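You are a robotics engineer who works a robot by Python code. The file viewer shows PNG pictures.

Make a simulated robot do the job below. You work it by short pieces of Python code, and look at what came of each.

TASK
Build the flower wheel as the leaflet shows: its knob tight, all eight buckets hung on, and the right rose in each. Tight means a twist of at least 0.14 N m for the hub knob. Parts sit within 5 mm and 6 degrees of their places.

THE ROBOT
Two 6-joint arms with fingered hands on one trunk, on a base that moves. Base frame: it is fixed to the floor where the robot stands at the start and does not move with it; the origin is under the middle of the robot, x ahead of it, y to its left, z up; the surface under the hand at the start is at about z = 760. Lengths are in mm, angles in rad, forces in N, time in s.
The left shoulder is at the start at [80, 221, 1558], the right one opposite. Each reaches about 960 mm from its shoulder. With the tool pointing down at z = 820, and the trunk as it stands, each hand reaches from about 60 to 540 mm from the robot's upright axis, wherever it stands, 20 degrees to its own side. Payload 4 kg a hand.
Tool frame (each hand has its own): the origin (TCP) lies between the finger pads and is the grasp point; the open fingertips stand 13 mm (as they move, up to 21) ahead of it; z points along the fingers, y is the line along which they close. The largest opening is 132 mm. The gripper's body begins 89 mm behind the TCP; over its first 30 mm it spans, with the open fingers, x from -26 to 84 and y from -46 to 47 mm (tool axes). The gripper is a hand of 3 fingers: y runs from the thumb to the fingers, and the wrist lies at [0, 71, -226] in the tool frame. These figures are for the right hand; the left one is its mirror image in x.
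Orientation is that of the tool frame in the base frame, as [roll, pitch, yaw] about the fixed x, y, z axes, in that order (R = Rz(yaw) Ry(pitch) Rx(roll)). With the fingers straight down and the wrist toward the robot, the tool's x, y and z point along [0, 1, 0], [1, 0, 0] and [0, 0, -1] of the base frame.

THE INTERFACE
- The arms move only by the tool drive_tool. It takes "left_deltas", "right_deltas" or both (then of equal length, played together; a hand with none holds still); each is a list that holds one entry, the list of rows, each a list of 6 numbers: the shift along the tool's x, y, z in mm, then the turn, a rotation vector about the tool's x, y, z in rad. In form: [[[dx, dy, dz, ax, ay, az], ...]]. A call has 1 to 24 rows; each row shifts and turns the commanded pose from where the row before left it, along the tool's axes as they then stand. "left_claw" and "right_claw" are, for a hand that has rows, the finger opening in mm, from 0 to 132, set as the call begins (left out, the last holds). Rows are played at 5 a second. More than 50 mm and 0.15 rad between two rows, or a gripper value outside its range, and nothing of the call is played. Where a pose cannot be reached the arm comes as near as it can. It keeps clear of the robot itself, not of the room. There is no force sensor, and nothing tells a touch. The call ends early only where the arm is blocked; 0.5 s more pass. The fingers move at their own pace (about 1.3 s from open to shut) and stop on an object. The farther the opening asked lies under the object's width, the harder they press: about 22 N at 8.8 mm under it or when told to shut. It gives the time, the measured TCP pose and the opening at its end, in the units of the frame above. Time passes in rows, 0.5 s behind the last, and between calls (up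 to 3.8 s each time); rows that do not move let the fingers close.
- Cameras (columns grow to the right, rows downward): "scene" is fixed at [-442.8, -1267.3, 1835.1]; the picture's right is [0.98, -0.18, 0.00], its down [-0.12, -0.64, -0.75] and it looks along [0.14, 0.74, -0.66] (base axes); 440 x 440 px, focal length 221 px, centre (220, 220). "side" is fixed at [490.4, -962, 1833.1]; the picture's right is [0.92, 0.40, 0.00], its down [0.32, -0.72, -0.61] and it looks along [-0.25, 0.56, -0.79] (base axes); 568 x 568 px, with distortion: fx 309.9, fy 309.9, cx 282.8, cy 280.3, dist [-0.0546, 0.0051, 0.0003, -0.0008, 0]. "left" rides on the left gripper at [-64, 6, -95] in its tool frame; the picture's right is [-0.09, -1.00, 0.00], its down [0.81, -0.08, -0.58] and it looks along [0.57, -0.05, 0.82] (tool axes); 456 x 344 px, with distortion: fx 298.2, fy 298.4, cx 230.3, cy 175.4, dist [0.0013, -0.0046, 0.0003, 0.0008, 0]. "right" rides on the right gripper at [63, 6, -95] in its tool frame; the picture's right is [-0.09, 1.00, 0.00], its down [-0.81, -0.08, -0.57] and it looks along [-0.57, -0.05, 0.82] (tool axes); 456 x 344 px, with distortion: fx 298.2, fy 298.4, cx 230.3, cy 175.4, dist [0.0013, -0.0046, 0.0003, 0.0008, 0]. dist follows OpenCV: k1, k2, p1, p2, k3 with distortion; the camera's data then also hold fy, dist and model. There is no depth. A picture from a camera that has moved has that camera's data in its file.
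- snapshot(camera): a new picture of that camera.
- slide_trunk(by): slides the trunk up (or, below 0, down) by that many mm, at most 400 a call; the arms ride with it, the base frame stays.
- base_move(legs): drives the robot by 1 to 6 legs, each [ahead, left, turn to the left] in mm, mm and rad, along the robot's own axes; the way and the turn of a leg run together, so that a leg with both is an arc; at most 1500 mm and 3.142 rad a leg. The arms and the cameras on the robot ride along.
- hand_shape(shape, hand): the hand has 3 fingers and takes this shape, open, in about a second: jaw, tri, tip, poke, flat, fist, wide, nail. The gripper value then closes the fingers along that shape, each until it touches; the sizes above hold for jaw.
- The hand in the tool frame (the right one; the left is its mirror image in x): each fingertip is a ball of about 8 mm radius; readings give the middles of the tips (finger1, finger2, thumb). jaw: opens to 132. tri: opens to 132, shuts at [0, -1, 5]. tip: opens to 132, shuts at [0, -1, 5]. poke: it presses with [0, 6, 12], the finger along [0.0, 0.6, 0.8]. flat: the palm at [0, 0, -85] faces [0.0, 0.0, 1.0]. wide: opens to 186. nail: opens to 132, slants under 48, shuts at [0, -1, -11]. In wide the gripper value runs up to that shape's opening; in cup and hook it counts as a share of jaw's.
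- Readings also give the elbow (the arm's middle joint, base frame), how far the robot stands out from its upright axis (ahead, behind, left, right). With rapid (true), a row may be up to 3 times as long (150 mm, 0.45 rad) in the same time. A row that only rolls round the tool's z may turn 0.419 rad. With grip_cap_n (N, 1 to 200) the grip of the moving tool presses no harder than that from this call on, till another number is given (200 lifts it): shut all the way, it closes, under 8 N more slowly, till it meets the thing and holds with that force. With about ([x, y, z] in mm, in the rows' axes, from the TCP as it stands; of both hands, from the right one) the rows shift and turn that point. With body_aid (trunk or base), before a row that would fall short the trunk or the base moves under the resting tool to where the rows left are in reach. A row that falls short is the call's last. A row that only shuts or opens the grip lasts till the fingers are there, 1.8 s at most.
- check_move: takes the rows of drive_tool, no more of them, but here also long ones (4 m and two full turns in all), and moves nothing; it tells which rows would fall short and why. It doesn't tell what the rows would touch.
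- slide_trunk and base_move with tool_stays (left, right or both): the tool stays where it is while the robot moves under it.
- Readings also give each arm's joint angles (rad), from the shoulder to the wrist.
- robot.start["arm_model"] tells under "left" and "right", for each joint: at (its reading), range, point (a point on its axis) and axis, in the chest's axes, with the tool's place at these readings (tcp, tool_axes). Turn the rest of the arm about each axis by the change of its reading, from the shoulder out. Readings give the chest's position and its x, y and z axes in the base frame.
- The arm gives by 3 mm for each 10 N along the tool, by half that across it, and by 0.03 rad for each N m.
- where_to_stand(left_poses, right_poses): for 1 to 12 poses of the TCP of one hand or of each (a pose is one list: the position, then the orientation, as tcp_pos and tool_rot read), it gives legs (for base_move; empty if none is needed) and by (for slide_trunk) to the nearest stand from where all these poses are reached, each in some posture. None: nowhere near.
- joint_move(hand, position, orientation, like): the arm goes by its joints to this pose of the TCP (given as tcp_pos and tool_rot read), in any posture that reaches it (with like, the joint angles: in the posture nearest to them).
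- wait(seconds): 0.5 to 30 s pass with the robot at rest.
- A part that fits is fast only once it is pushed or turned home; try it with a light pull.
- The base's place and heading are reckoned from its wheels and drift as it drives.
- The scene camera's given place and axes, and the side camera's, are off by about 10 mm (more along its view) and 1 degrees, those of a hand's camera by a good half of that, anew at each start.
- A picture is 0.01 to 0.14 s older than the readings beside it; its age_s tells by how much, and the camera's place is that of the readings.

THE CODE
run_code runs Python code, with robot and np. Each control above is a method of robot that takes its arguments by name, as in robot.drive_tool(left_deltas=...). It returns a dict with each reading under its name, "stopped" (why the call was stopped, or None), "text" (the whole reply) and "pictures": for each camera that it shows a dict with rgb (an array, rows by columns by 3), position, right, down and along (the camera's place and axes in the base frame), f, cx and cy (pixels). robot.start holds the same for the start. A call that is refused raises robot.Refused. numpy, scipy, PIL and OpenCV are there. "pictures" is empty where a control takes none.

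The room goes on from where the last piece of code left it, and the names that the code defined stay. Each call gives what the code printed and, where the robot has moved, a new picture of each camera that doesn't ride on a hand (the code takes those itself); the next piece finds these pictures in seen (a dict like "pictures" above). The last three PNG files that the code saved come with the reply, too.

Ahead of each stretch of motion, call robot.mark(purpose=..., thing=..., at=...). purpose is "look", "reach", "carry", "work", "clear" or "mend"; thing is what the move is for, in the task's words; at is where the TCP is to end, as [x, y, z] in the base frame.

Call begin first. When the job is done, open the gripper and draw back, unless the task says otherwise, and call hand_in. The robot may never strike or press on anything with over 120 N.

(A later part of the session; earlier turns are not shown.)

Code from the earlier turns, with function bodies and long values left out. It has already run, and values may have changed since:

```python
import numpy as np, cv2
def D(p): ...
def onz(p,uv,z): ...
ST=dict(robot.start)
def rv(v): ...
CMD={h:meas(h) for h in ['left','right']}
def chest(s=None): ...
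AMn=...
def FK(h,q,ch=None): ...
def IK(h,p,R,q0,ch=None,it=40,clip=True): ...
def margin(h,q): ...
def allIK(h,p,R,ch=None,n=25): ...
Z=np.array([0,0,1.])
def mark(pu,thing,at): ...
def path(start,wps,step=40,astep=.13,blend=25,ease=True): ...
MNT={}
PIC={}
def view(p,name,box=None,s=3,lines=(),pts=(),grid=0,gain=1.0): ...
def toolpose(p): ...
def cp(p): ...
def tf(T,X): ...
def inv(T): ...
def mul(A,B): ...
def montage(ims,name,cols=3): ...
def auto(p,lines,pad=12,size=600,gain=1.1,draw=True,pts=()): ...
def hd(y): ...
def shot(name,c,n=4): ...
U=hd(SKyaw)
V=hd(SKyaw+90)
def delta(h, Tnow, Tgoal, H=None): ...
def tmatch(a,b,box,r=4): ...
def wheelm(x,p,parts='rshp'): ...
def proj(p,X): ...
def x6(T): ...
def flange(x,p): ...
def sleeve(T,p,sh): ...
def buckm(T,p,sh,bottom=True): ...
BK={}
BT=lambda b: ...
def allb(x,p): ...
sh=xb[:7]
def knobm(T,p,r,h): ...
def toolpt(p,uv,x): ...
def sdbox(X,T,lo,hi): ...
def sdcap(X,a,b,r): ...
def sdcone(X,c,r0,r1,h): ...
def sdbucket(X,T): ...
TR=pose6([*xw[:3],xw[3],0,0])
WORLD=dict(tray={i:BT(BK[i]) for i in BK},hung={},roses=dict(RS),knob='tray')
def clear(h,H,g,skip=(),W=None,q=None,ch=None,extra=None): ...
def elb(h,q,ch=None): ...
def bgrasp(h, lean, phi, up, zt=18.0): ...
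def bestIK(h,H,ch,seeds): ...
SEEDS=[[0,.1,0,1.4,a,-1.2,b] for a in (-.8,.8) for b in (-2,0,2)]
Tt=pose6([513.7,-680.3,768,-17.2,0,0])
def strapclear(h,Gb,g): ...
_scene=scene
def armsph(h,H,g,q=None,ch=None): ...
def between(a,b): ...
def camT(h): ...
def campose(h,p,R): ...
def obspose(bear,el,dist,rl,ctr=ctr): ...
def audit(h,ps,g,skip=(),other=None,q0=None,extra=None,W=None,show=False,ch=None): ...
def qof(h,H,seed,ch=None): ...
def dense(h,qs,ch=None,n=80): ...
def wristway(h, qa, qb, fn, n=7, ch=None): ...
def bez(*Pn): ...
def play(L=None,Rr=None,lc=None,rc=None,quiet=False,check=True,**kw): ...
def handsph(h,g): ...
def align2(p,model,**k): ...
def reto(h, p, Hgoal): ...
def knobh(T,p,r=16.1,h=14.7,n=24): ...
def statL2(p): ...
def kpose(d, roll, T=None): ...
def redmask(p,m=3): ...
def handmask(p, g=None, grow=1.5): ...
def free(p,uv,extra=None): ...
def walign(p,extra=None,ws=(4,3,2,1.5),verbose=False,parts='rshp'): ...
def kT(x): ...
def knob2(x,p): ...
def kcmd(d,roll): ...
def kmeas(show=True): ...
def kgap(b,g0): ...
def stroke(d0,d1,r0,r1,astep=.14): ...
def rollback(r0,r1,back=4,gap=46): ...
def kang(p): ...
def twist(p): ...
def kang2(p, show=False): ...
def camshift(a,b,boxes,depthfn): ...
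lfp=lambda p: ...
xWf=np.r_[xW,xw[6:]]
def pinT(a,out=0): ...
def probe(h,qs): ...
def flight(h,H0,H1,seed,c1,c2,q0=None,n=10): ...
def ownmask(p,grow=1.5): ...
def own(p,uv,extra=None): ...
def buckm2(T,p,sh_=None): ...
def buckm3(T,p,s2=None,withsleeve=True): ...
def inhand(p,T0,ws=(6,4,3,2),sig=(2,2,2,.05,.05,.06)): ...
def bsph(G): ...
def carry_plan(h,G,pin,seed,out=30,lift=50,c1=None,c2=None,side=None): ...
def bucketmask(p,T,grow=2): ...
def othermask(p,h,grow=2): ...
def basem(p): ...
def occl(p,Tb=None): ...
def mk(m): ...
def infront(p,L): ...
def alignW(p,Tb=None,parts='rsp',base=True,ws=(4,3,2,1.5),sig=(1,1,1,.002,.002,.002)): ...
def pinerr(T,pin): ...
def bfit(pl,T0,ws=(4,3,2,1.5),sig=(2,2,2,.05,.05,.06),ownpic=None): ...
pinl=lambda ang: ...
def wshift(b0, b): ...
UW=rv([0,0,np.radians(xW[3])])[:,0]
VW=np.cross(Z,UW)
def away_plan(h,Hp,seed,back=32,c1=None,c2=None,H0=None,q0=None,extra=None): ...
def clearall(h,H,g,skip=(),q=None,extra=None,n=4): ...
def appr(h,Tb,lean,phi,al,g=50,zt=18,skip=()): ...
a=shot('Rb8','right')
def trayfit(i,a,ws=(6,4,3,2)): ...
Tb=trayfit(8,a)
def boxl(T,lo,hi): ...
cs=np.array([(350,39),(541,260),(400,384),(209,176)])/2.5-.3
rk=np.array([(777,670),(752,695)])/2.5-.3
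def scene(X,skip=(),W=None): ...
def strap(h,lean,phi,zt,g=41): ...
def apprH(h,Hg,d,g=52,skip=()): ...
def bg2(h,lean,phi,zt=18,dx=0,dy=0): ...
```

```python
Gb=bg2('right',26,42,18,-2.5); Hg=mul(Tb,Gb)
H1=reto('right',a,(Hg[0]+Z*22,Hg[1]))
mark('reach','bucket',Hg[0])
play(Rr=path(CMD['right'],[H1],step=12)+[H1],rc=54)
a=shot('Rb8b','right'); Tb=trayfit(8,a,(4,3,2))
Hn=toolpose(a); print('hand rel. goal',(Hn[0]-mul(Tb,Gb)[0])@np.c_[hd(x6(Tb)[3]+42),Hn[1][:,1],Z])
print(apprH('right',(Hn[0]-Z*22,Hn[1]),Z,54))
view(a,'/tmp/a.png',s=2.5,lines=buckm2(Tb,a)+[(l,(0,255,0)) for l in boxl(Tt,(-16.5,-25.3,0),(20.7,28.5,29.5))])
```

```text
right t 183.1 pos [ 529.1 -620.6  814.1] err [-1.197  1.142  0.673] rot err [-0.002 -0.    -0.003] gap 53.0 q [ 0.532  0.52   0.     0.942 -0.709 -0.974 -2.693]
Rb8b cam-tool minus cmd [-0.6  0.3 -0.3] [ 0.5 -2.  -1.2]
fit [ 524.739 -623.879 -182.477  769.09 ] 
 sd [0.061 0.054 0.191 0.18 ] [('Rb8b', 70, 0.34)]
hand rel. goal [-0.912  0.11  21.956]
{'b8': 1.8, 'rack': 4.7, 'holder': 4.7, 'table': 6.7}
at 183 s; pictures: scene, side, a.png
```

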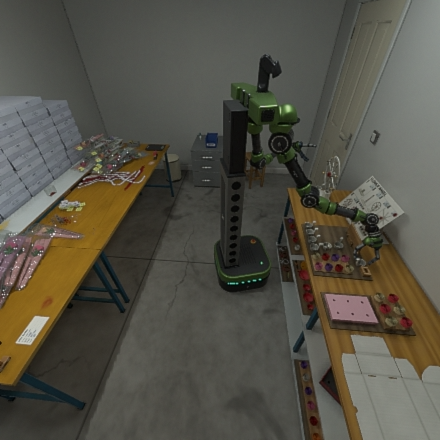

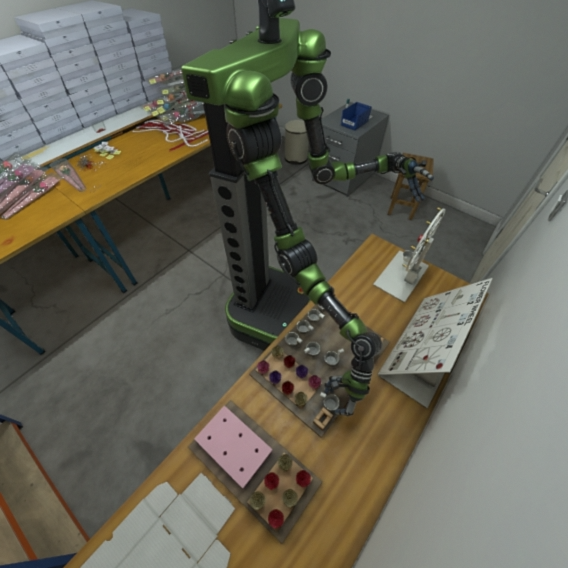

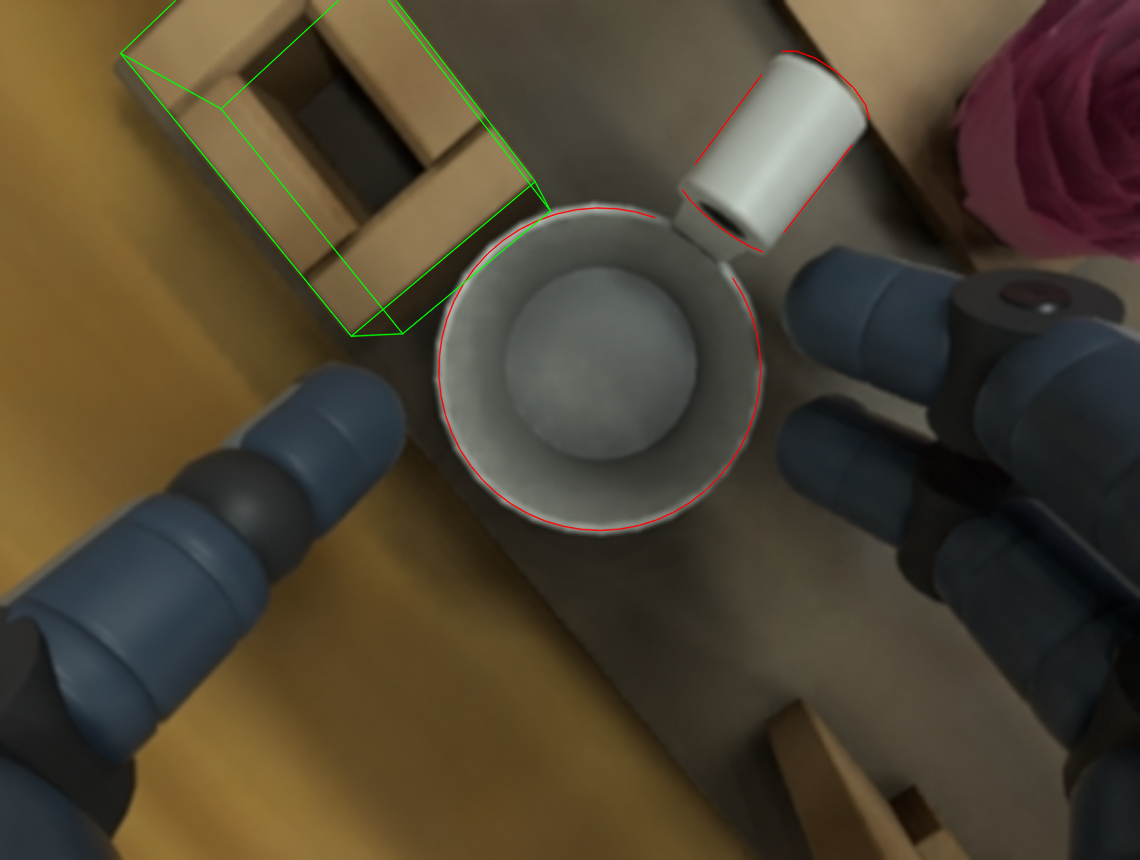

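```python
Gb=bg2('right',26,42,18,-1.8); Hg=mul(Tb,Gb); H1=reto('right',a,Hg)
mark('reach','bucket',Hg[0])
play(Rr=path(CMD['right'],[H1],step=9),quiet=True)
play(Rr=[CMD['right']]*5,rc=28,grip_cap_n=18)
a=shot('Rb8g','right'); T=inhand(a,Tb); G=mul(inv(toolpose(a)),T); print(x6(T),x6(Tb)); print(x6(G),x6(inv(Gb)))
view(a,'/tmp/a.png',s=2,lines=buckm3(T,a))
WORLD['tray'].pop(8)
seedp=[-.6,.1,0,1.3,.4,-1.1,1.2]
ps,Hs=carry_plan('right',G,292.5,seedp,out=24,lift=60,c1=Z*60-U*50,c2=-U*50-V*70+Z*25)
Q=audit('right',ps,41,extra=bsph(G),show=True)
```

```text
right t 185.9 pos [ 527.8 -622.3  790.4] err [-1.357  0.593 -1.071] rot err [-0.001 -0.003 -0.006] gap 39.7 q [ 0.536  0.539  0.     0.843 -0.745 -0.911 -2.632]
Rb8g cam-tool minus cmd [-1.8 -0.7 -0.9] [-2.8 -4.7 -4.7]
fit [ 2.283  1.67   2.25   0.001  0.023 -0.002] 
 sd [0.038 0.067 0.102 0.004 0.003 0.005] [('Rb8g', 97, 0.19)]
[ 527.479 -622.241  771.346  177.42     0.034    1.312] [ 524.739 -623.879  769.09   177.523    0.       0.   ]
[ -9.294   1.054  16.878  45.342 159.405  -4.564] [ -6.273   1.4    21.467  45.051 159.894  -4.259]
0 [ 529. -623.  813.] [ 0.53  0.53  0.91 -0.71 -0.96 -2.69] 10 rack 618 301
1 [ 529. -623.  847.] [ 0.54  0.51  1.06 -0.66 -1.05 -2.78] 27 rack 619 293
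2 [ 526. -623.  856.] [ 0.56  0.47  1.15 -0.63 -1.07 -2.71] 31 rack 623 283
3 [ 523. -620.  859.] [ 0.58  0.43  1.24 -0.6  -1.08 -2.63] 32 rack 628 270
4 [ 520. -615.  862.] [ 0.6   0.38  1.33 -0.57 -1.09 -2.53] 32 rack 632 256
5 [ 518. -607.  865.] [ 0.61  0.34  1.41 -0.53 -1.1  -2.44] 30 rack 636 241
6 [ 515. -598.  868.] [ 0.63  0.29  1.48 -0.5  -1.1  -2.33] 28 rack 638 226
7 [ 512. -588.  870.] [ 0.65  0.24  1.55 -0.46 -1.11 -2.23] 26 rack 637 210
8 [ 509. -576.  873.] [ 0.66  0.2   1.62 -0.42 -1.12 -2.12] 28 rack 636 193
9 [ 508. -560.  875.] [ 0.67  0.14  1.68 -0.38 -1.13 -2.01] 28 rack 634 175
10 [ 507. -541.  877.] [ 0.66  0.09  1.74 -0.34 -1.14 -1.89] 32 rack 632 156
11 [ 506. -520.  878.] [ 0.66  0.04  1.79 -0.3  -1.15 -1.77] 39 rack 629 137
12 [ 504. -500.  879.] [ 0.66 -0.01  1.84 -0.25 -1.17 -1.65] 41 b7 628 117
13 [ 501. -478.  880.] [ 0.65 -0.06  1.88 -0.21 -1.18 -1.52] 35 b7 627 98
14 [ 500. -452.  880.] [ 0.62 -0.12  1.91 -0.16 -1.19 -1.39] 28 b7 627 79
15 [ 500. -423.  880.] [ 0.59 -0.17  1.95 -0.11 -1.2  -1.26] 25 b7 629 61
16 [ 500. -394.  879.] [ 0.54 -0.21  1.97 -0.06 -1.21 -1.12] 37 b7 632 46
17 [ 500. -361.  878.] [ 0.49 -0.26  1.99 -0.01 -1.23 -0.97] 55 b2 615 33
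18 [ 502. -327.  877.] [ 0.42 -0.29  2.    0.04 -1.24 -0.82] 42 b2 588 24
19 [ 505. -293.  875.] [ 0.34 -0.31  2.    0.1  -1.25 -0.66] 37 b1 555 22
20 [ 506. -257.  872.] [ 0.25 -0.32  2.    0.15 -1.27 -0.51] 23 b1 522 24
21 [ 508. -221.  871.] [ 0.16 -0.32  2.    0.21 -1.28 -0.34] 42 b1 488 29
22 [ 512. -186.  868.] [ 0.07 -0.31  1.98  0.27 -1.3  -0.18] 63 table 455 38
23 [ 515. -151.  864.] [-0.02 -0.29  1.96  0.33 -1.31 -0.01] 61 table 423 48
24 [ 519. -120.  860.] [-0.1  -0.25  1.93  0.38 -1.33  0.15] 61 table 393 58
25 [524. -90. 857.] [-0.16 -0.21  1.89  0.44 -1.34  0.31] 60 table 362 67
26 [529. -65. 854.] [-0.21 -0.16  1.86  0.5  -1.35  0.47] 59 table 336 76
27 [534. -42. 850.] [-0.25 -0.11  1.81  0.55 -1.37  0.62] 59 table 311 84
28 [540. -23. 847.] [-0.28 -0.05  1.76  0.6  -1.38  0.76] 59 table 290 93
29 [547. -12. 844.] [-0.29  0.    1.71  0.65 -1.39  0.89] 57 wheel 277 102
30 [553.  -3. 841.] [-0.29  0.06  1.65  0.69 -1.4   1.02] 46 wheel 266 113
31 [558.   7. 839.] [-0.29  0.11  1.59  0.73 -1.41  1.14] 36 wheel 257 124
32 [573.  10. 836.] [-0.28  0.18  1.5   0.77 -1.42  1.2 ] 19 wheel 255 140
33 [586.   7. 834.] [-0.26  0.21  1.45  0.77 -1.42  1.18] 5 wheel 258 149
right n 34 ikerr 0.000 margin 0.23 step 0.17 clear 5 wheel @33 hands 255 elbow 22 q [-0.26  0.21  1.45  0.77 -1.42  1.18]
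at 186 s; pictures: scene, side, a.png
```

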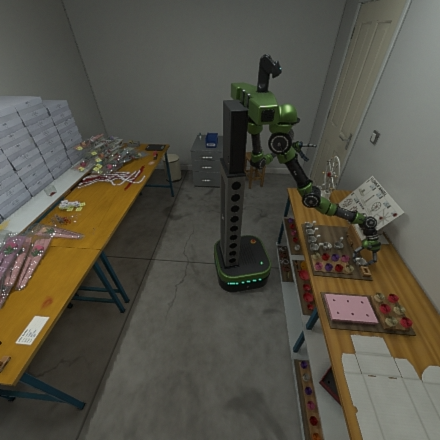

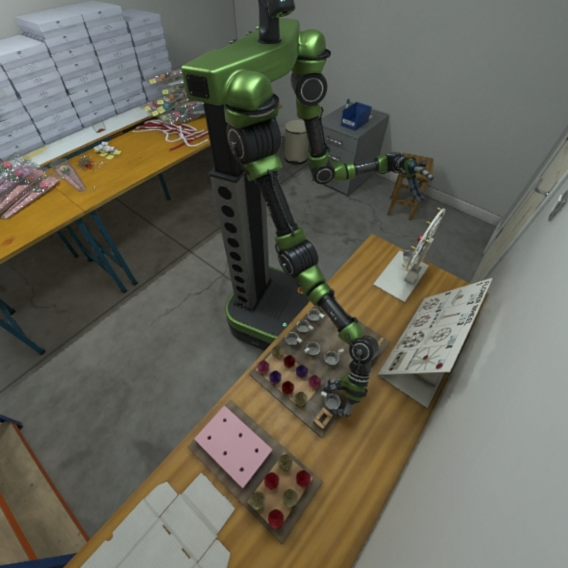

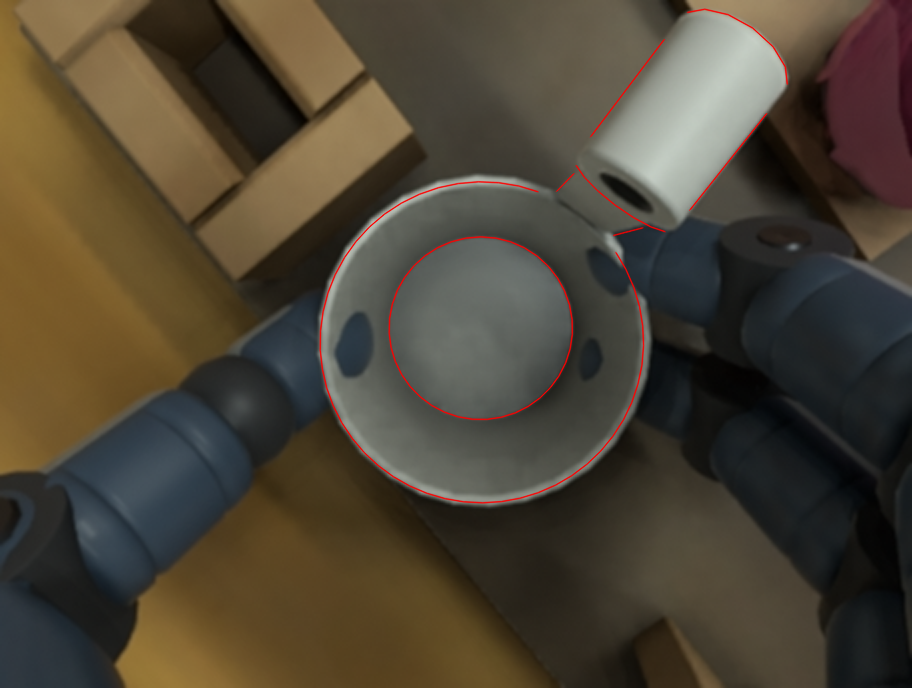

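```python
for o in (10,0,-3): print(o,clearall('right',mul(pinT(292.5,o),inv(G)),41,n=3))
mark('carry','bucket',Hs[0])
play(Rr=ps+[Hs])
def pinlook(h,name,pin,G,obs=True):
    oh='left' if h=='right' else 'right'
    a=shot(h[0].upper()+name,h); b=shot(oh[0].upper()+name,oh) if obs else None
    T0=inhand(a,mul(toolpose(a),G)); Gn=mul(inv(toolpose(a)),T0)
    alignW(a,T0); 
    if obs: alignW(b,T0)
    Tb=mul(toolpose(a),Gn); T1=bfit([a],Tb,ownpic=a); T2=bfit([a,b],T1,ownpic=a) if obs else T1
    print('own',pinerr(T1,pin),'both',pinerr(T2,pin))
    ims=[view(a,None,s=1.75,lines=buckm3(T2,a)+[(l,(0,255,0)) for l in pinl(pin)+infront(a,wheelm(xWf,a,'rsp')+basem(a))])]
    if obs: ims+=[auto(b,sleeve(T2,b,sh)+pinl(pin),pad=12),auto(b,sleeve(T2,b,sh)+pinl(pin),pad=12,draw=False)]
    montage(ims,'/tmp/m.png',len(ims))
    return a,b,T1,T2
a,b,T1,T2=pinlook('right','b8p',292.5,G)
```

```text
10 [('wheel', 16.4, [12.0, 48.0, -44.0]), ('knob', 25.5, [66.0, -2.0, -103.0]), ('socket', 33.0, [12.0, 28.0, 4.0])]
0 [('wheel', 6.8, [12.0, 48.0, -44.0]), ('knob', 20.3, [66.0, -2.0, -103.0]), ('socket', 28.2, [12.0, 28.0, 4.0])]
-3 [('wheel', 4.0, [12.0, 48.0, -44.0]), ('knob', 19.0, [66.0, -2.0, -103.0]), ('socket', 27.3, [12.0, 28.0, 4.0])]
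right t 194.7 pos [587.4   7.6 835.6] err [0.906 0.975 1.672] rot err [ 0.001 -0.002 -0.   ] gap 38.7 q [-0.265  0.209  0.     1.464  0.773 -1.422  1.182]
Rb8p cam-tool minus cmd [ 0.8 -1.3  0.9] [-0.8 -1.7 -0. ]
Lb8p cam-tool minus cmd [-0.8 -0.1  0. ] [ 0.9 -6.1 -2.3]
fit [-0.192  0.388 -0.773  0.011 -0.003  0.018] 
 sd [0.04  0.059 0.127 0.003 0.003 0.005] [('Rb8p', 95, 0.19)]
 align Rb8p [-0.27  0.56 -0.79] [2.4 0.5 1.3] sd [0.34 0.32 0.21] n 45
 align Lb8p [-3.21 -1.54 -0.35] [-0.5 -1.9  4.7] sd [0.44 0.25 0.26] n 401
own (array([-23.86,   0.33,  -0.58]), array([ 0.8, -0.2,  1.2])) both (array([-23.84,   0.31,  -0.64]), array([ 0.7, -0.2,  1.1]))
at 195 s; pictures: scene, side
```

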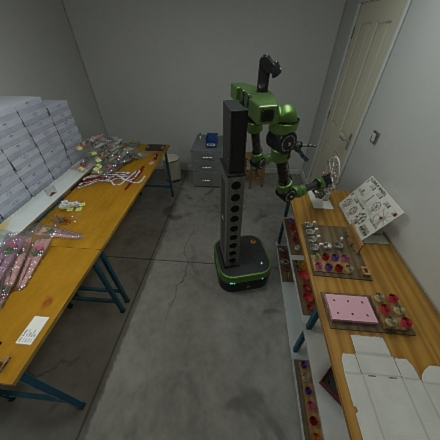

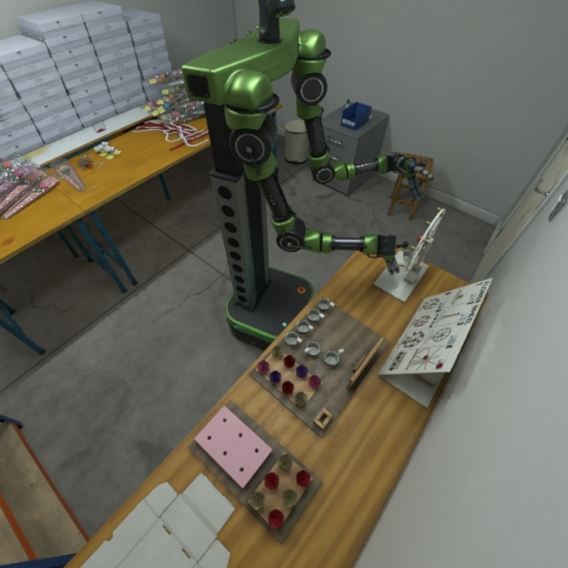

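View /tmp/m.png

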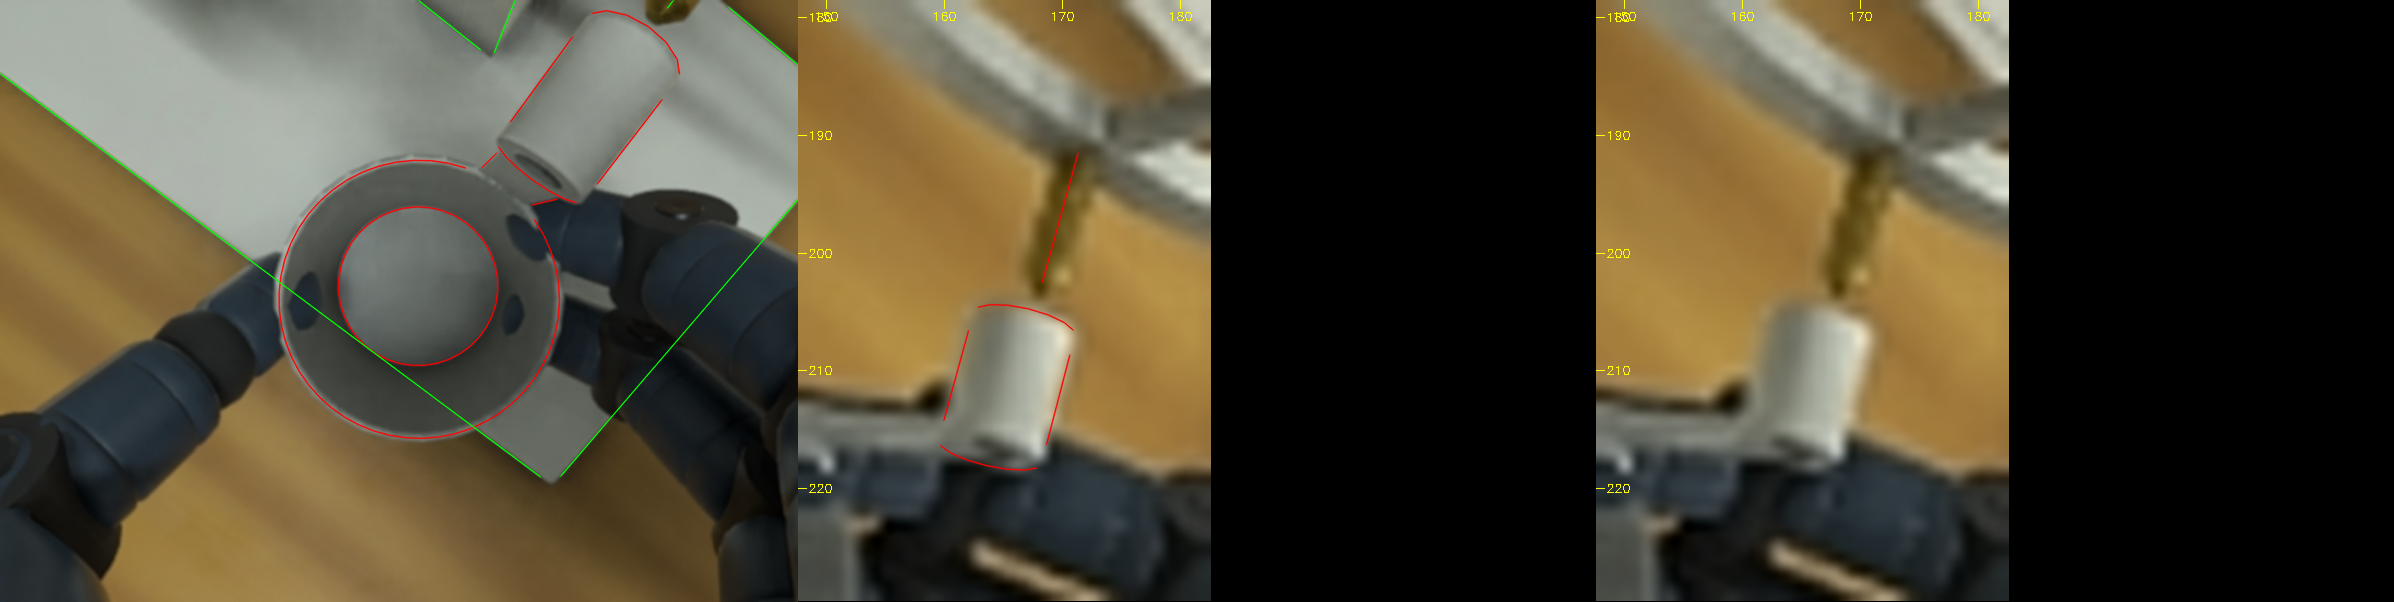

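```python
def slideon(h,T,pin,to=-2.0,dz=0.,dv=0.):
    off=Z*dz+VW*dv
    H1=delta(h,T,pinT(pin,19.5)); H1=(H1[0]+off,H1[1]); H2=(H1[0]+UW*(19.5-to),H1[1])
    mark('work','bucket',H2[0])
    ps=path(CMD[h],[H1],step=5,ease=False)+path(H1,[H2],step=3.2,ease=False)+[H2]
    return play(L=ps) if h=='left' else play(Rr=ps)
def mouth(a,T,s=6):
    c=proj(a,tf(T,(sh[4],0,sh[3]))); return view(a,None,(c[0]-45,c[1]-50,c[0]+55,c[1]+30),s)
b0=b; a0=a; G=mul(inv(toolpose(a)),T2)
slideon('right',T2,292.5,-1.5)
a,b,T1,T2=pinlook('right','b8q',292.5,G)
print(wshift(b0,b),'base',tmatch(b0,b,[28,78,55,110]))
montage([mouth(a,T2),auto(b,sleeve(T2,b,sh)+pinl(292.5),pad=12,draw=False,size=480)],'/tmp/n.png',2)
```

```text
right t 196.6 pos [609.3  -1.5 836.7] err [-1.53  -1.372  2.087] rot err [ 0.001 -0.002 -0.   ] gap 38.2 q [-0.243  0.267  0.     1.395  0.764 -1.421  1.173]
Rb8q cam-tool minus cmd [-0.2 -0.8  0.7] [-0.6 -2.2  1.8]
Lb8q cam-tool minus cmd [-0.7 -0.1 -0.1] [ 0.9 -6.  -2.2]
fit [-0.052  0.183 -0.261  0.    -0.007 -0.003] 
 sd [0.038 0.056 0.123 0.003 0.003 0.005] [('Rb8q', 96, 0.26)]
 align Rb8q [-0.01 -1.44  0.1 ] [ 1.8  1.  -1.2] sd [0.34 0.3  0.2 ] n 65
 align Lb8q [ 0.41  0.21 -0.06] [-1.  -0.3 -4.2] sd [0.43 0.28 0.31] n 374
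own (array([ 0.88, -1.72,  0.69]), array([-0. , -0.4, -0.2])) both (array([ 0.92, -1.76,  0.6 ]), array([-0.2, -0.4, -0.5]))
[array([-0.1 ,  2.64,  0.95]), array([-0.8 , 11.12,  0.88]), array([ 0.71, -1.89,  0.95])] base [0.134 0.125 0.993]
at 197 s; pictures: scene, side, n.png
```

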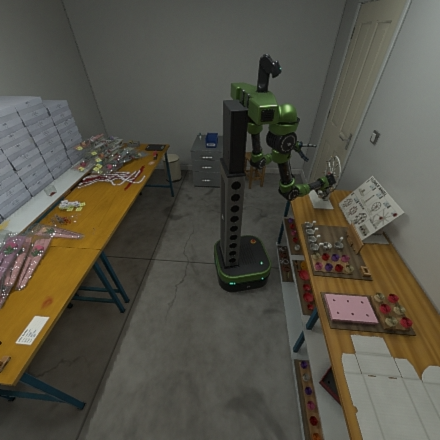

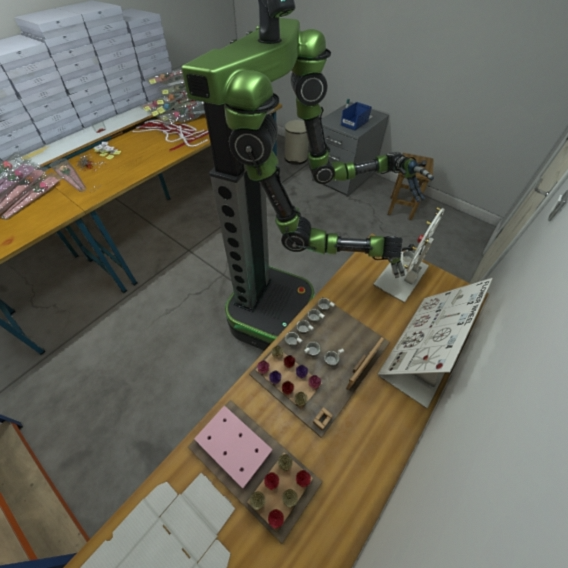

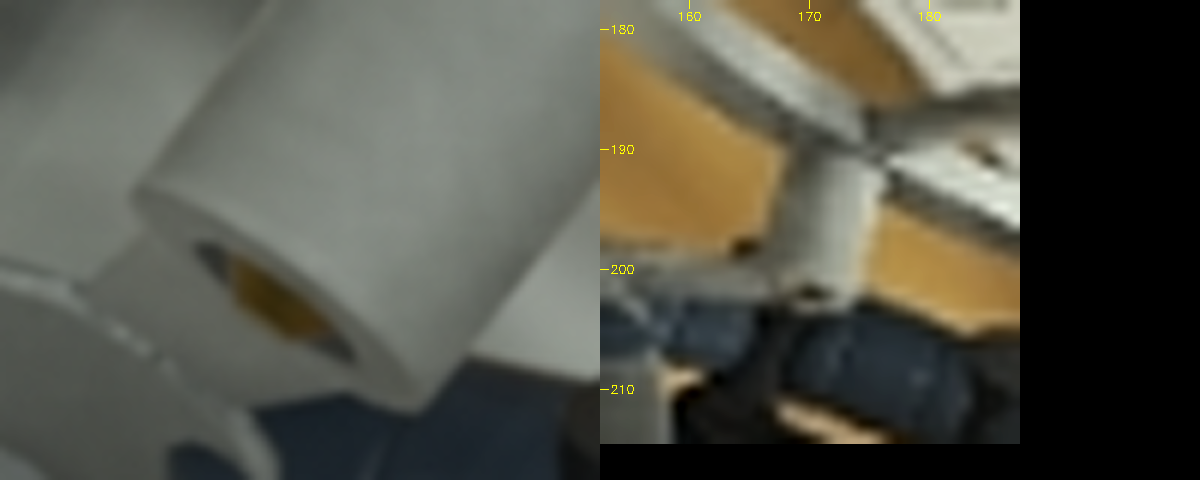

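```python
def press(h,du,dv=0,dz=0):
    Hc=(CMD[h][0]+UW*du+VW*dv+Z*dz,CMD[h][1]); mark('work','bucket',Hc[0])
    ps=path(CMD[h],[Hc],step=2.5,ease=False)+[Hc]
    return play(L=ps) if h=='left' else play(Rr=ps)
a1,b1=a,b
press('right',2.0,0.8,-0.3)
a=shot('Rb8r','right'); b=shot('Lb8r','left')
print(wshift(b1,b),'base',tmatch(b0,b,[28,78,55,110]))
def mouthbox(a,T):
    c=proj(a,tf(T,(sh[4],0,sh[3]))); return [int(c[0]-28),max(13,int(c[1]-25)),int(c[0]+28),int(c[1]+25)]
Tn=mul(toolpose(a),mul(inv(toolpose(a1)),T2))
print('in hand',tmatch(a1,a,mouthbox(a1,T2),r=12))
montage([mouth(a1,T2),mouth(a,Tn)],'/tmp/n.png',2)
```

```text
right t 197.2 pos [611.4  -0.5 834.4] err [-1.571 -0.606  0.087] rot err [-0.    -0.003 -0.   ] gap 38.1 q [-0.243  0.272  0.     1.384  0.764 -1.417  1.169]
Rb8r cam-tool minus cmd [-0.7 -1.5 -0.6] [-1.4 -2.  -0.4]
Lb8r cam-tool minus cmd [-0.8 -0.1  0. ] [ 0.9 -6.1 -2.2]
[array([-0.06,  0.25,  0.98]), array([0.46, 0.06, 0.95]), array([-0.46,  0.01,  0.95])] base [0.05  0.053 0.996]
in hand [-0.106  1.997  0.969]
at 197 s; pictures: scene, side, n.png
```

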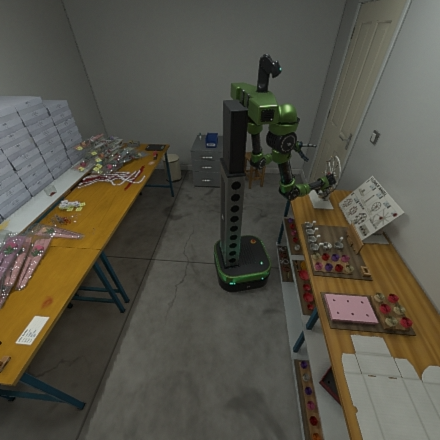

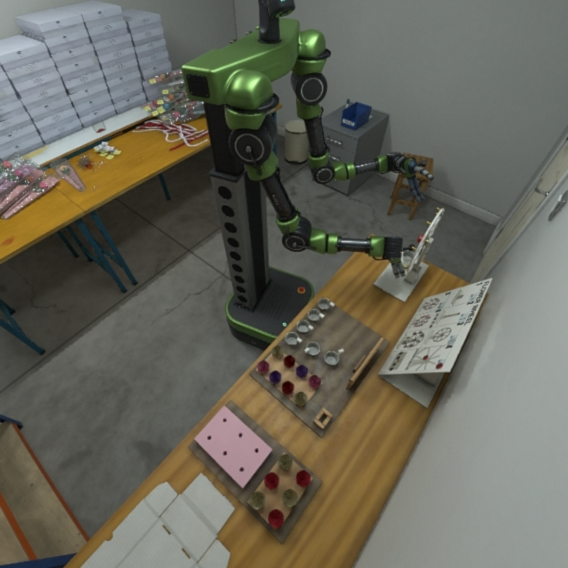

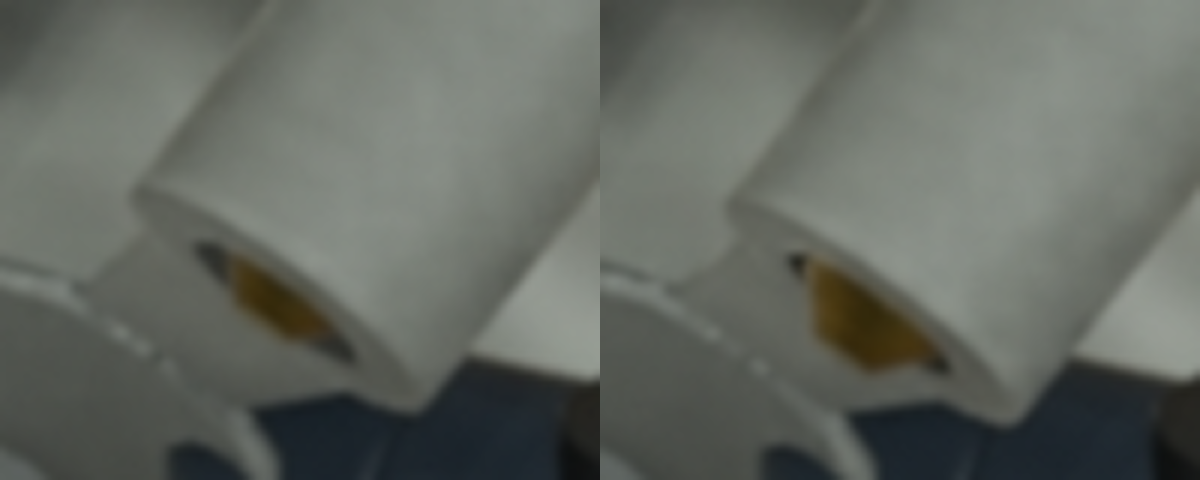

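```python
WORLD['hung'][292.5]=mul(pinT(292.5),(np.array([5.9,0,-2.2]),rv([0,np.radians(-5.7),0])))
SAG=(np.array([5.9,0,-2.2]),rv([0,np.radians(-5.7),0]))
print(len(SEEDS), SEEDS if not isinstance(SEEDS,dict) else SEEDS.keys())
GbL=bgrasp('left',35,-24,1,17.5)
LP={}
for i in (1,2,3,4):
    Tb_=(BT(BK[i])[0]+Z*1.5,BT(BK[i])[1]); H=mul(Tb_,GbL); qs=allIK('left',*H); LP[i]=(H,qs)
    print(i,H[0].round(),[ (np.round(q,2).tolist(),round(margin('left',q),2),round(elb('left',q))) for q in qs])
for pin in (337.5,202.5,22.5,157.5):
    H=mul(pinT(pin),GbL); qs=allIK('left',*H)
    print(pin,H[0].round(),[ (np.round(q,2).tolist(),round(margin('left',q),2)) for q in qs],clearall('left',mul(pinT(pin,-3),GbL),56,n=3))
print(ST['left_joint angles'])
```

```text
6 [[0, 0.1, 0, 1.4, -0.8, -1.2, -2], [0, 0.1, 0, 1.4, -0.8, -1.2, 0], [0, 0.1, 0, 1.4, -0.8, -1.2, 2], [0, 0.1, 0, 1.4, 0.8, -1.2, -2], [0, 0.1, 0, 1.4, 0.8, -1.2, 0], [0, 0.1, 0, 1.4, 0.8, -1.2, 2]]
1 [ 375. -267.  790.] [([-0.96, 0.14, 0.0, 1.38, -2.42, 0.91, -1.84], np.float64(0.44), 75), ([-0.96, 0.14, 0.0, 1.38, 0.72, -0.91, 1.3], np.float64(0.91), 75)]
2 [ 355. -331.  790.] [([-1.07, 0.27, 0.0, 1.2, -2.46, 0.81, -1.77], np.float64(0.4), 66), ([-1.07, 0.27, 0.0, 1.2, 0.68, -0.81, 1.37], np.float64(0.79), 66)]
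3 [ 335. -395.  790.] [([-1.17, 0.43, 0.0, 0.95, -2.47, 0.68, -1.73], np.float64(0.39), 60), ([-1.17, 0.43, 0.0, 0.95, 0.67, -0.68, 1.41], np.float64(0.7), 60)]
4 [ 314. -460.  790.] [([-1.24, 0.71, 0.0, 0.48, -2.32, 0.49, -1.88], np.float64(0.44), 70), ([-1.24, 0.71, 0.0, 0.48, 0.82, -0.49, 1.26], np.float64(0.44), 69)]
337.5 [588. -69. 906.] [([-0.33, 0.27, 0.0, 1.54, -2.28, 1.54, -2.07], np.float64(0.47)), ([-0.33, 0.27, 0.0, 1.54, 0.86, -1.54, 1.08], np.float64(0.47))] [('wheel', 7.9, [-12.0, 36.0, 4.0]), ('h292.5', 32.5, [12.0, 36.0, 4.0]), ('knob', 53.0, [-12.0, 45.0, -59.0])]
202.5 [652. 163. 907.] [([0.15, 0.4, 0.0, 1.36, -2.23, 1.87, -2.4], np.float64(0.14)), ([0.15, 0.4, 0.0, 1.36, 0.91, -1.87, 0.74], np.float64(0.14))] [('wheel', 10.2, [-66.0, 14.0, -103.0]), ('h247.5', 48.1, [-0.0, -36.0, 4.0]), ('socket', 89.4, [-0.0, -36.0, 4.0])]
22.5 [ 587.  -69. 1005.] [([-0.33, 0.34, 0.0, 1.74, -2.27, 1.72, -1.86], np.float64(0.29)), ([-0.33, 0.34, 0.0, 1.74, 0.87, -1.71, 1.28], np.float64(0.29))] [('wheel', 11.1, [-12.0, 42.0, -10.0]), ('knob', 52.3, [12.0, 46.0, -17.0]), ('socket', 65.3, [-12.0, 46.0, -17.0])]
157.5 [ 652.  162. 1006.] [] [('wheel', 12.3, [-12.0, 36.0, 4.0]), ('knob', 71.6, [-0.0, -36.0, 4.0]), ('socket', 89.4, [-0.0, -36.0, 4.0])]
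[0.569, 0.136, 0.0, 1.587, 1.977, -1.408, 1.414]
at 197 s; pictures: none, as the robot has not moved
```

```python
print(AMn['left']['rg'].round(2).tolist(), AMn['right']['rg'].round(2).tolist())
def chz(z): c,Rc=chest(); return np.array([c[0],c[1],z]),Rc
def reach(h,H,z,seeds):
    best=None
    for s in seeds:
        q,e=IK(h,*H,s,chz(z),it=40)
        if e<2e-3 and (best is None or margin(h,q)>margin(h,best)): best=q
    return best
sL=[[-1,.3,0,1.2,.7,-.8,1.3]]; sLp=[[0,.4,0,1.4,.8,-1.6,.9],[0,.4,0,1.4,.8,-1.6,0]]
for lean in (35,42,50):
  for phi in (-35,-24,-12,0):
    Gb=bgrasp('left',lean,phi,1,17.5); row=[]
    for i in (1,4):
        H=mul((BT(BK[i])[0]+Z*1.5,BT(BK[i])[1]),Gb); q=reach('left',H,1400,sL)
        W=dict(WORLD); 
        c=clearall('left',H,52,skip=['b%d'%k for k in range(1,i+1)],n=2)
        row.append('b%d %s %s'%(i,'--' if q is None else '%.2f/%d'%(margin('left',q),elb('left',q)),[x[:2] for x in c]))
    for pin in (202.5,157.5,112.5,67.5):
        H=mul(pinT(pin),Gb); row.append('%g:'%pin+','.join('--' if q is None else '%.2f'%margin('left',q) for q in [reach('left',H,z,sLp) for z in (1400,1470,1550)]))
    print(lean,phi,' | '.join(row))
```

```text
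[[-1.87, 1.87], [-1.15, 2.16], [0.0, 0.0], [0.03, 2.57], [-2.86, 2.86], [-2.01, 2.01], [-3.0, 3.0]] [[-1.87, 1.87], [-1.15, 2.16], [0.0, 0.0], [0.03, 2.57], [-2.86, 2.86], [-2.01, 2.01], [-3.0, 3.0]]
35 -35 b1 0.93/82 [('table', 4.1), ('b2', 12.7)] | b4 0.38/85 [('table', 4.1), ('cream1', 22.3)] | 202.5:0.02,0.16,0.40 | 157.5:--,--,0.11 | 112.5:--,--,0.05 | 67.5:--,0.06,0.18
35 -24 b1 0.91/75 [('table', 4.1), ('b2', 5.9)] | b4 0.43/70 [('table', 4.1), ('cream1', 16.3)] | 202.5:0.14,0.27,0.46 | 157.5:--,0.09,0.23 | 112.5:--,0.06,0.19 | 67.5:0.09,0.19,0.33
35 -12 b1 0.83/69 [('b2', -1.8), ('table', 4.1)] | b4 0.30/64 [('table', 4.1), ('cream1', 8.2)] | 202.5:0.29,0.42,0.59 | 157.5:0.13,0.25,0.39 | 112.5:0.11,0.21,0.35 | 67.5:0.22,0.35,0.49
35 0 b1 0.76/62 [('b2', -7.4), ('table', 4.1)] | b4 -- [('cream1', 1.6), ('table', 4.1)] | 202.5:0.46,0.59,0.75 | 157.5:0.29,0.41,0.56 | 112.5:0.24,0.37,0.52 | 67.5:0.34,0.49,0.66
42 -35 b1 0.97/80 [('table', 3.0), ('b2', 12.7)] | b4 0.51/71 [('table', 3.0), ('cream1', 22.3)] | 202.5:0.05,0.19,0.29 | 157.5:--,0.00,0.15 | 112.5:--,--,0.10 | 67.5:0.04,0.12,0.24
42 -24 b1 0.89/74 [('table', 3.0), ('b2', 7.1)] | b4 0.51/57 [('table', 3.0), ('cream1', 17.4)] | 202.5:0.19,0.31,0.49 | 157.5:0.05,0.14,0.28 | 112.5:0.05,0.13,0.25 | 67.5:0.17,0.28,0.40
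42 -12 b1 0.81/68 [('b2', -1.0), ('table', 3.0)] | b4 0.36/50 [('table', 3.0), ('cream1', 9.3)] | 202.5:0.36,0.48,0.63 | 157.5:0.21,0.32,0.45 | 112.5:0.19,0.30,0.43 | 67.5:0.32,0.45,0.59
42 0 b1 0.72/61 [('b2', -7.3), ('table', 3.0)] | b4 -- [('cream1', 2.0), ('table', 3.0)] | 202.5:0.55,0.67,0.82 | 157.5:0.38,0.50,0.64 | 112.5:0.34,0.47,0.62 | 67.5:0.45,0.61,0.78
50 -35 b1 0.97/79 [('table', 1.8), ('b2', 12.7)] | b4 0.53/62 [('table', 1.8), ('cream1', 22.3)] | 202.5:0.09,0.22,-- | 157.5:--,0.05,0.18 | 112.5:--,0.05,0.15 | 67.5:0.12,0.20,0.31
50 -24 b1 0.88/75 [('table', 1.8), ('b2', 7.3)] | b4 0.51/48 [('table', 1.8), ('cream1', 17.5)] | 202.5:0.24,0.35,0.52 | 157.5:0.12,0.20,0.32 | 112.5:0.13,0.21,0.32 | 67.5:0.28,0.37,0.49
50 -12 b1 0.78/69 [('b2', 0.3), ('table', 1.8)] | b4 0.24/45 [('table', 1.8), ('cream1', 10.6)] | 202.5:0.43,0.54,0.67 | 157.5:0.30,0.39,0.51 | 112.5:0.30,0.40,0.52 | 67.5:0.44,0.56,0.70
50 0 b1 0.68/60 [('b2', -6.5), ('table', 1.8)] | b4 -- [('table', 1.8), ('cream1', 2.6)] | 202.5:0.65,0.75,0.88 | 157.5:0.49,0.60,0.72 | 112.5:0.46,0.59,0.74 | 67.5:0.50,0.62,0.79
at 197 s; pictures: none, as the robot has not moved
```

```python
GL={1:bgrasp('left',35,-27,1,17.5),2:bgrasp('left',38,-23,1,17.5),3:bgrasp('left',36,-25,1,17.5),4:bgrasp('left',39,-15,1,17.5)}
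LS=[]
for i in (1,2,3,4):
    H=mul((BT(BK[i])[0]+Z*1.5,BT(BK[i])[1]),GL[i])
    for d in (0,60):
        Hh=(H[0]-H[1][:,2]*d*.6+Z*d*.6,H[1]); q=qof('left',Hh,sL[0]); X,r=armsph('left',Hh,56,q)
        pts=FK('left',q)[2]; t=np.linspace(0,1,6)[:,None]; LS.append((np.r_[X,pts[1]*(1-t)+pts[3]*t],np.r_[r,[75]*6]))
LSa=(np.vstack([x[0] for x in LS]),np.concatenate([x[1] for x in LS]))
def camof(h,H):
    o,Rt=MNT[h]; return H[0]+H[1]@o,H[1]@Rt
RC_=np.array(list(WORLD['roses'].values()))
rng=np.random.default_rng(0); res=[]; qn=np.array(ST['right_joint angles']); q7=np.array([0.89,0.21,0,1.28,0.81,-1.89,0.35])
for _ in range(4000):
    q=np.array([rng.uniform(.7,1.5),rng.uniform(-.2,.8),0,rng.uniform(.9,2),rng.uniform(-.3,1.2),rng.uniform(-1.85,-.8),rng.uniform(0,1.6)])
    H=FK('right',q)[:2]
    if not(880<H[0][2]<1050): continue
    o,R=camof('right',H); c=(RC_-o)@R; uv=c[:,:2]/c[:,2:]*298+[230,175]
    vis=((c[:,2]>0)&(uv[:,0]>25)&(uv[:,0]<430)&(uv[:,1]>25)&(uv[:,1]<125)).sum()+.6*((c[:,2]>0)&(uv[:,0]>170)&(uv[:,0]<290)&(uv[:,1]>=125)&(uv[:,1]<320)).sum()
    if vis<5: continue
    X,r=armsph('right',H,56,q); pts=FK('right',q)[2]; t=np.linspace(.3,1,5)[:,None]; A=(np.r_[X,pts[1]*(1-t)+pts[3]*t],np.r_[r,[75]*5])
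    bt=between(A,LSa); cl=clear('right',H,56,q=q)[0]
    res.append((np.abs(q-qn)[4:].sum()+np.abs(q-q7)[4:].sum()+2*np.abs(q-qn)[:4].sum()+2*np.abs(q-q7)[:4].sum(),vis,bt,cl,q,H[0],c[:,2].mean()))
print(len(res))
for r in sorted([r for r in res if r[2]>50 and r[3]>50],key=lambda r:r[0])[:10]: print(round(r[0],1),r[1],round(r[2]),round(r[3]),r[4].round(2),r[5].round(),round(r[6]))
```

```text
0
at 197 s; pictures: none, as the robot has not moved
```

```python
res=[]
for _ in range(3000):
    q=np.array([rng.uniform(.7,1.6),rng.uniform(-.2,.8),0,rng.uniform(.9,2),rng.uniform(-.3,1.2),rng.uniform(-1.85,-.8),rng.uniform(0,1.6)])
    H=FK('right',q)[:2]
    if not(860<H[0][2]<1050): continue
    o,R=camof('right',H); c=(RC_-o)@R; uv=c[:,:2]/c[:,2:]*298+[230,175]
    vis=((c[:,2]>0)&(uv[:,0]>15)&(uv[:,0]<440)&(uv[:,1]>15)&(uv[:,1]<330)).sum()
    X,r=armsph('right',H,56,q); pts=FK('right',q)[2]; t=np.linspace(.3,1,5)[:,None]; A=(np.r_[X,pts[1]*(1-t)+pts[3]*t],np.r_[r,[75]*5])
    bt=between(A,LSa); cl=clear('right',H,56,q=q)[0]
    res.append((np.abs(q-qn)[4:].sum()+np.abs(q-q7)[4:].sum()+2*np.abs(q-qn)[:4].sum()+2*np.abs(q-q7)[:4].sum(),vis,bt,cl,q,H[0],c[:,2].mean()))
print(len(res),max(r[2] for r in res))
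for r in sorted([r for r in res if r[2]>50 and r[3]>50],key=lambda r:r[0])[:10]: print(round(r[0],1),r[1],round(r[2]),round(r[3]),r[4].round(2),r[5].round(),round(r[6]))
print()
for r in sorted([r for r in res if r[2]>50 and r[3]>50 and r[1]>=4],key=lambda r:r[0])[:10]: print(round(r[0],1),r[1],round(r[2]),round(r[3]),r[4].round(2),r[5].round(),round(r[6]))
```

```text
856 128.92490342569232
7.7 0 76 244 [ 1.22  0.72  0.    1.23  0.56 -1.75  0.73] [ 388. -871. 1037.] 255
7.9 1 54 222 [ 1.48  0.53  0.    1.49  0.71 -1.84  1.05] [ 221. -838. 1008.] 291
7.9 0 76 193 [ 1.6   0.55  0.    1.34  0.73 -1.69  0.87] [ 161. -883.  979.] 236
8.0 0 52 203 [ 0.74  0.77  0.    1.15 -0.03 -1.72  0.87] [ 564. -762. 1039.] 280
8.1 0 77 186 [ 1.51  0.6   0.    1.28  0.56 -1.72  0.77] [ 190. -893.  978.] 182
8.1 1 61 183 [ 1.05  0.74  0.    0.97  1.02 -1.41  1.18] [ 553. -776.  987.] 299
8.2 0 57 155 [ 0.92  0.76  0.    0.96  0.32 -1.42  1.04] [ 522. -814.  960.] 257
8.2 0 52 185 [ 1.22  0.65  0.    1.17  0.29 -1.51  0.39] [ 361. -909.  988.] 61
8.3 0 52 218 [ 1.31  0.61  0.    1.19  0.88 -1.1   1.25] [ 356. -923. 1010.] 275
8.3 0 52 155 [ 1.47  0.53  0.    1.21  0.51 -1.36  0.31] [ 224. -933.  956.] -1

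8.9 6 50 100 [ 0.83  0.76  0.    0.93  0.25 -1.56  1.47] [ 507. -734.  926.] 308
9.3 7 93 191 [ 1.39  0.71  0.    1.1   0.84 -1.58  1.58] [ 300. -852.  978.] 384
9.4 5 121 228 [ 1.59  0.73  0.    1.19  0.78 -1.8   1.4 ] [ 154. -874. 1010.] 394
9.5 4 97 197 [ 1.3   0.76  0.    0.91  1.04 -1.77  0.8 ] [ 413. -821.  987.] 321
10.5 5 91 116 [ 1.56  0.63  0.    0.93  1.19 -1.48  1.31] [ 256. -849.  914.] 348
at 197 s; pictures: none, as the robot has not moved
```

```python
qpk=np.array([1.27,0.7,0,1.08,0.75,-1.55,1.55]); HPK=FK('right',qpk)[:2]
X,r=armsph('right',HPK,56,qpk); pts=FK('right',qpk)[2]; t=np.linspace(.3,1,5)[:,None]
o,R=camof('right',HPK); c=(RC_-o)@R; print(HPK[0].round(),between((np.r_[X,pts[1]*(1-t)+pts[3]*t],np.r_[r,[75]*5]),LSa),(c[:,:2]/c[:,2:]*298+[230,175]).round())
psR=away_plan('right',HPK,qpk,c1=-U*100+Z*60,c2=V*200)
def pre(h,i,Gb,d=46):
    H=mul((BT(BK[i])[0]+Z*1.5,BT(BK[i])[1]),Gb); return (H[0]-H[1][:,2]*d*.75+Z*d*.35,H[1])
Hp=pre('left',1,GL[1])
psL=path(CMD['left'],flight('left',CMD['left'],Hp,sL[0],-U*170,Z*90+V*60),step=38,astep=.142,blend=0)
print(len(psR),len(psL))
for g in (50,56,60): print(g,[ (lambda c:(round(c[0],1),c[1]))(clear('right',(CMD['right'][0]-CMD['right'][1][:,2]*d,CMD['right'][1]),g)) for d in (0,5,10,15,20,30)])
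Q=audit('right',psR,56,show=False)
n=len(psR)-2; lag=max(0,n-len(psL))+2; psL2=[CMD['left']]*lag+psL
Q=audit('left',psL2,132,other=psR[2:],show=True)
```

```text
[ 356. -830.  956.] 74.30877384808139 [[113. 293.]
 [157. 314.]
 [198. 333.]
 [238. 352.]
 [139. 247.]
 [185. 271.]
 [229. 293.]
 [271. 313.]]
26 19
50 [(np.float64(-0.6), 'h292.5'), (np.float64(-2.5), 'h292.5'), (np.float64(-2.6), 'h292.5'), (np.float64(0.5), 'h292.5'), (np.float64(0.9), 'h292.5'), (np.float64(7.2), 'h292.5')]
56 [(np.float64(2.1), 'h292.5'), (np.float64(0.2), 'h292.5'), (np.float64(-0.1), 'h292.5'), (np.float64(2.2), 'h292.5'), (np.float64(3.4), 'h292.5'), (np.float64(7.0), 'wheel')]
60 [(np.float64(2.3), 'wheel'), (np.float64(2.1), 'h292.5'), (np.float64(1.7), 'h292.5'), (np.float64(3.6), 'h292.5'), (np.float64(4.7), 'wheel'), (np.float64(6.2), 'wheel')]
right n 26 ikerr 0.000 margin 0.35 step 0.21 clear 3 h292.5 @0 hands 261 elbow 33 q [ 1.27  0.7   1.08  0.75 -1.55  1.55]
0 [ 613.  285. 1055.] [ 0.56  0.14  1.59  1.97 -1.39  1.41] 134 wheel 284 172
1 [ 613.  285. 1055.] [ 0.56  0.14  1.59  1.97 -1.39  1.41] 134 wheel 316 172
2 [ 613.  285. 1055.] [ 0.56  0.14  1.59  1.97 -1.39  1.41] 134 wheel 349 172
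3 [ 613.  285. 1055.] [ 0.56  0.14  1.59  1.97 -1.39  1.41] 134 wheel 384 172
4 [ 613.  285. 1055.] [ 0.56  0.14  1.59  1.97 -1.39  1.41] 134 wheel 418 172
5 [ 613.  285. 1055.] [ 0.56  0.14  1.59  1.97 -1.39  1.41] 134 wheel 439 172
6 [ 613.  285. 1055.] [ 0.56  0.14  1.59  1.97 -1.39  1.41] 134 wheel 462 172
7 [ 592.  289. 1054.] [ 0.59  0.07  1.7   1.92 -1.38  1.41] 143 wheel 485 147
8 [ 558.  277. 1049.] [ 0.6  -0.06  1.88  1.81 -1.35  1.41] 147 wheel 502 101
9 [ 528.  254. 1041.] [ 0.58 -0.17  2.02  1.72 -1.33  1.4 ] 151 wheel 501 61
10 [ 505.  226. 1032.] [ 0.53 -0.26  2.11  1.65 -1.31  1.4 ] 159 wheel 495 32
11 [ 487.  194. 1022.] [ 0.46 -0.33  2.17  1.57 -1.29  1.4 ] 164 wheel 488 13
12 [ 470.  162. 1012.] [ 0.37 -0.37  2.21  1.51 -1.28  1.39] 173 knob 482 5
13 [ 457.  128. 1002.] [ 0.27 -0.4   2.23  1.45 -1.26  1.39] 169 table 476 8
14 [447.  93. 990.] [ 0.15 -0.4   2.23  1.39 -1.24  1.39] 161 table 470 18
15 [434.  60. 980.] [ 0.03 -0.4   2.22  1.34 -1.23  1.39] 153 table 465 30
16 [421.  26. 968.] [-0.09 -0.39  2.2   1.28 -1.22  1.38] 144 table 462 44
17 [413.  -9. 956.] [-0.21 -0.35  2.17  1.23 -1.2   1.38] 135 table 462 59
18 [405. -44. 944.] [-0.33 -0.31  2.12  1.17 -1.19  1.38] 126 table 465 70
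19 [397. -79. 931.] [-0.45 -0.27  2.07  1.12 -1.17  1.38] 116 table 471 79
20 [ 389. -113.  917.] [-0.55 -0.21  2.    1.06 -1.16  1.37] 106 table 481 84
21 [ 382. -147.  902.] [-0.65 -0.15  1.93  0.99 -1.14  1.37] 95 table 495 87
22 [ 375. -181.  886.] [-0.74 -0.09  1.84  0.92 -1.12  1.37] 84 table 514 86
23 [ 369. -213.  868.] [-0.83 -0.02  1.74  0.85 -1.1   1.36] 71 table 512 84
24 [ 363. -243.  845.] [-0.92  0.05  1.63  0.74 -1.07  1.36] 48 b2 499 79
25 [ 361. -253.  834.] [-0.95  0.08  1.58  0.69 -1.06  1.36] 35 b2 497 76
left n 26 ikerr 0.000 margin 0.34 step 0.18 clear 35 b2 @25 hands 284 elbow 5 q [-0.95  0.08  1.58  0.69 -1.06  1.36]
at 197 s; pictures: none, as the robot has not moved
```

```python
psL=path(CMD['left'],flight('left',CMD['left'],Hp,sL[0],-U*115,Z*90+V*60+U*20),step=38,astep=.142,blend=0)
lag=max(0,n-len(psL)); psL2=[CMD['left']]*lag+psL
Q=audit('left',psL2,132,other=psR[2:])
mark('clear','bucket',psR[1][0])
play(Rr=[CMD['right']]*2+psR[:2],rc=60)
a=shot('Rb8x','right'); b=shot('Lb8x','left')
T=bfit([a,b],mul(pinT(292.5),SAG),ownpic=a); alignW(a,T); alignW(b,T); T=bfit([a,b],T,ownpic=a,sig=(3,3,3,.1,.1,.1)); print(pinerr(T,292.5))
montage([view(a,None,s=2,lines=buckm3(T,a)),view(b,None,(60,120,220,280),4.3)],'/tmp/m.png',2)
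```

```text
left n 24 ikerr 0.000 margin 0.41 step 0.17 clear 35 b2 @23 hands 284 elbow 31 q [-0.95  0.08  1.58  0.69 -1.06  1.36]
right t 199.4 pos [574.4 -13.1 873. ] err [ 1.789 -3.783 -1.258] rot err [ 0.    -0.004 -0.004] gap 59.9 q [-0.241  0.147  0.     1.655  0.756 -1.491  1.262]
Rb8x cam-tool minus cmd [ 2.  -3.9 -1.3] [ 1.8 -5.  -3.3]
Lb8x cam-tool minus cmd [-0.9 -0.2 -0.1] [ 0.8 -6.1 -2.3]
 align Rb8x [-0.88 -0.41  0.24] [-0.2  0.7  0.7] sd [0.4  0.4  0.27] n 74
 align Lb8x [ 0.75  0.55 -0.35] [-1.9 -0.5 -6.5] sd [0.4  0.24 0.27] n 402
(array([0.16, 0.27, 1.58]), array([ 0.3, -6.1,  1.8]))
at 199 s; pictures: scene, side, m.png
```

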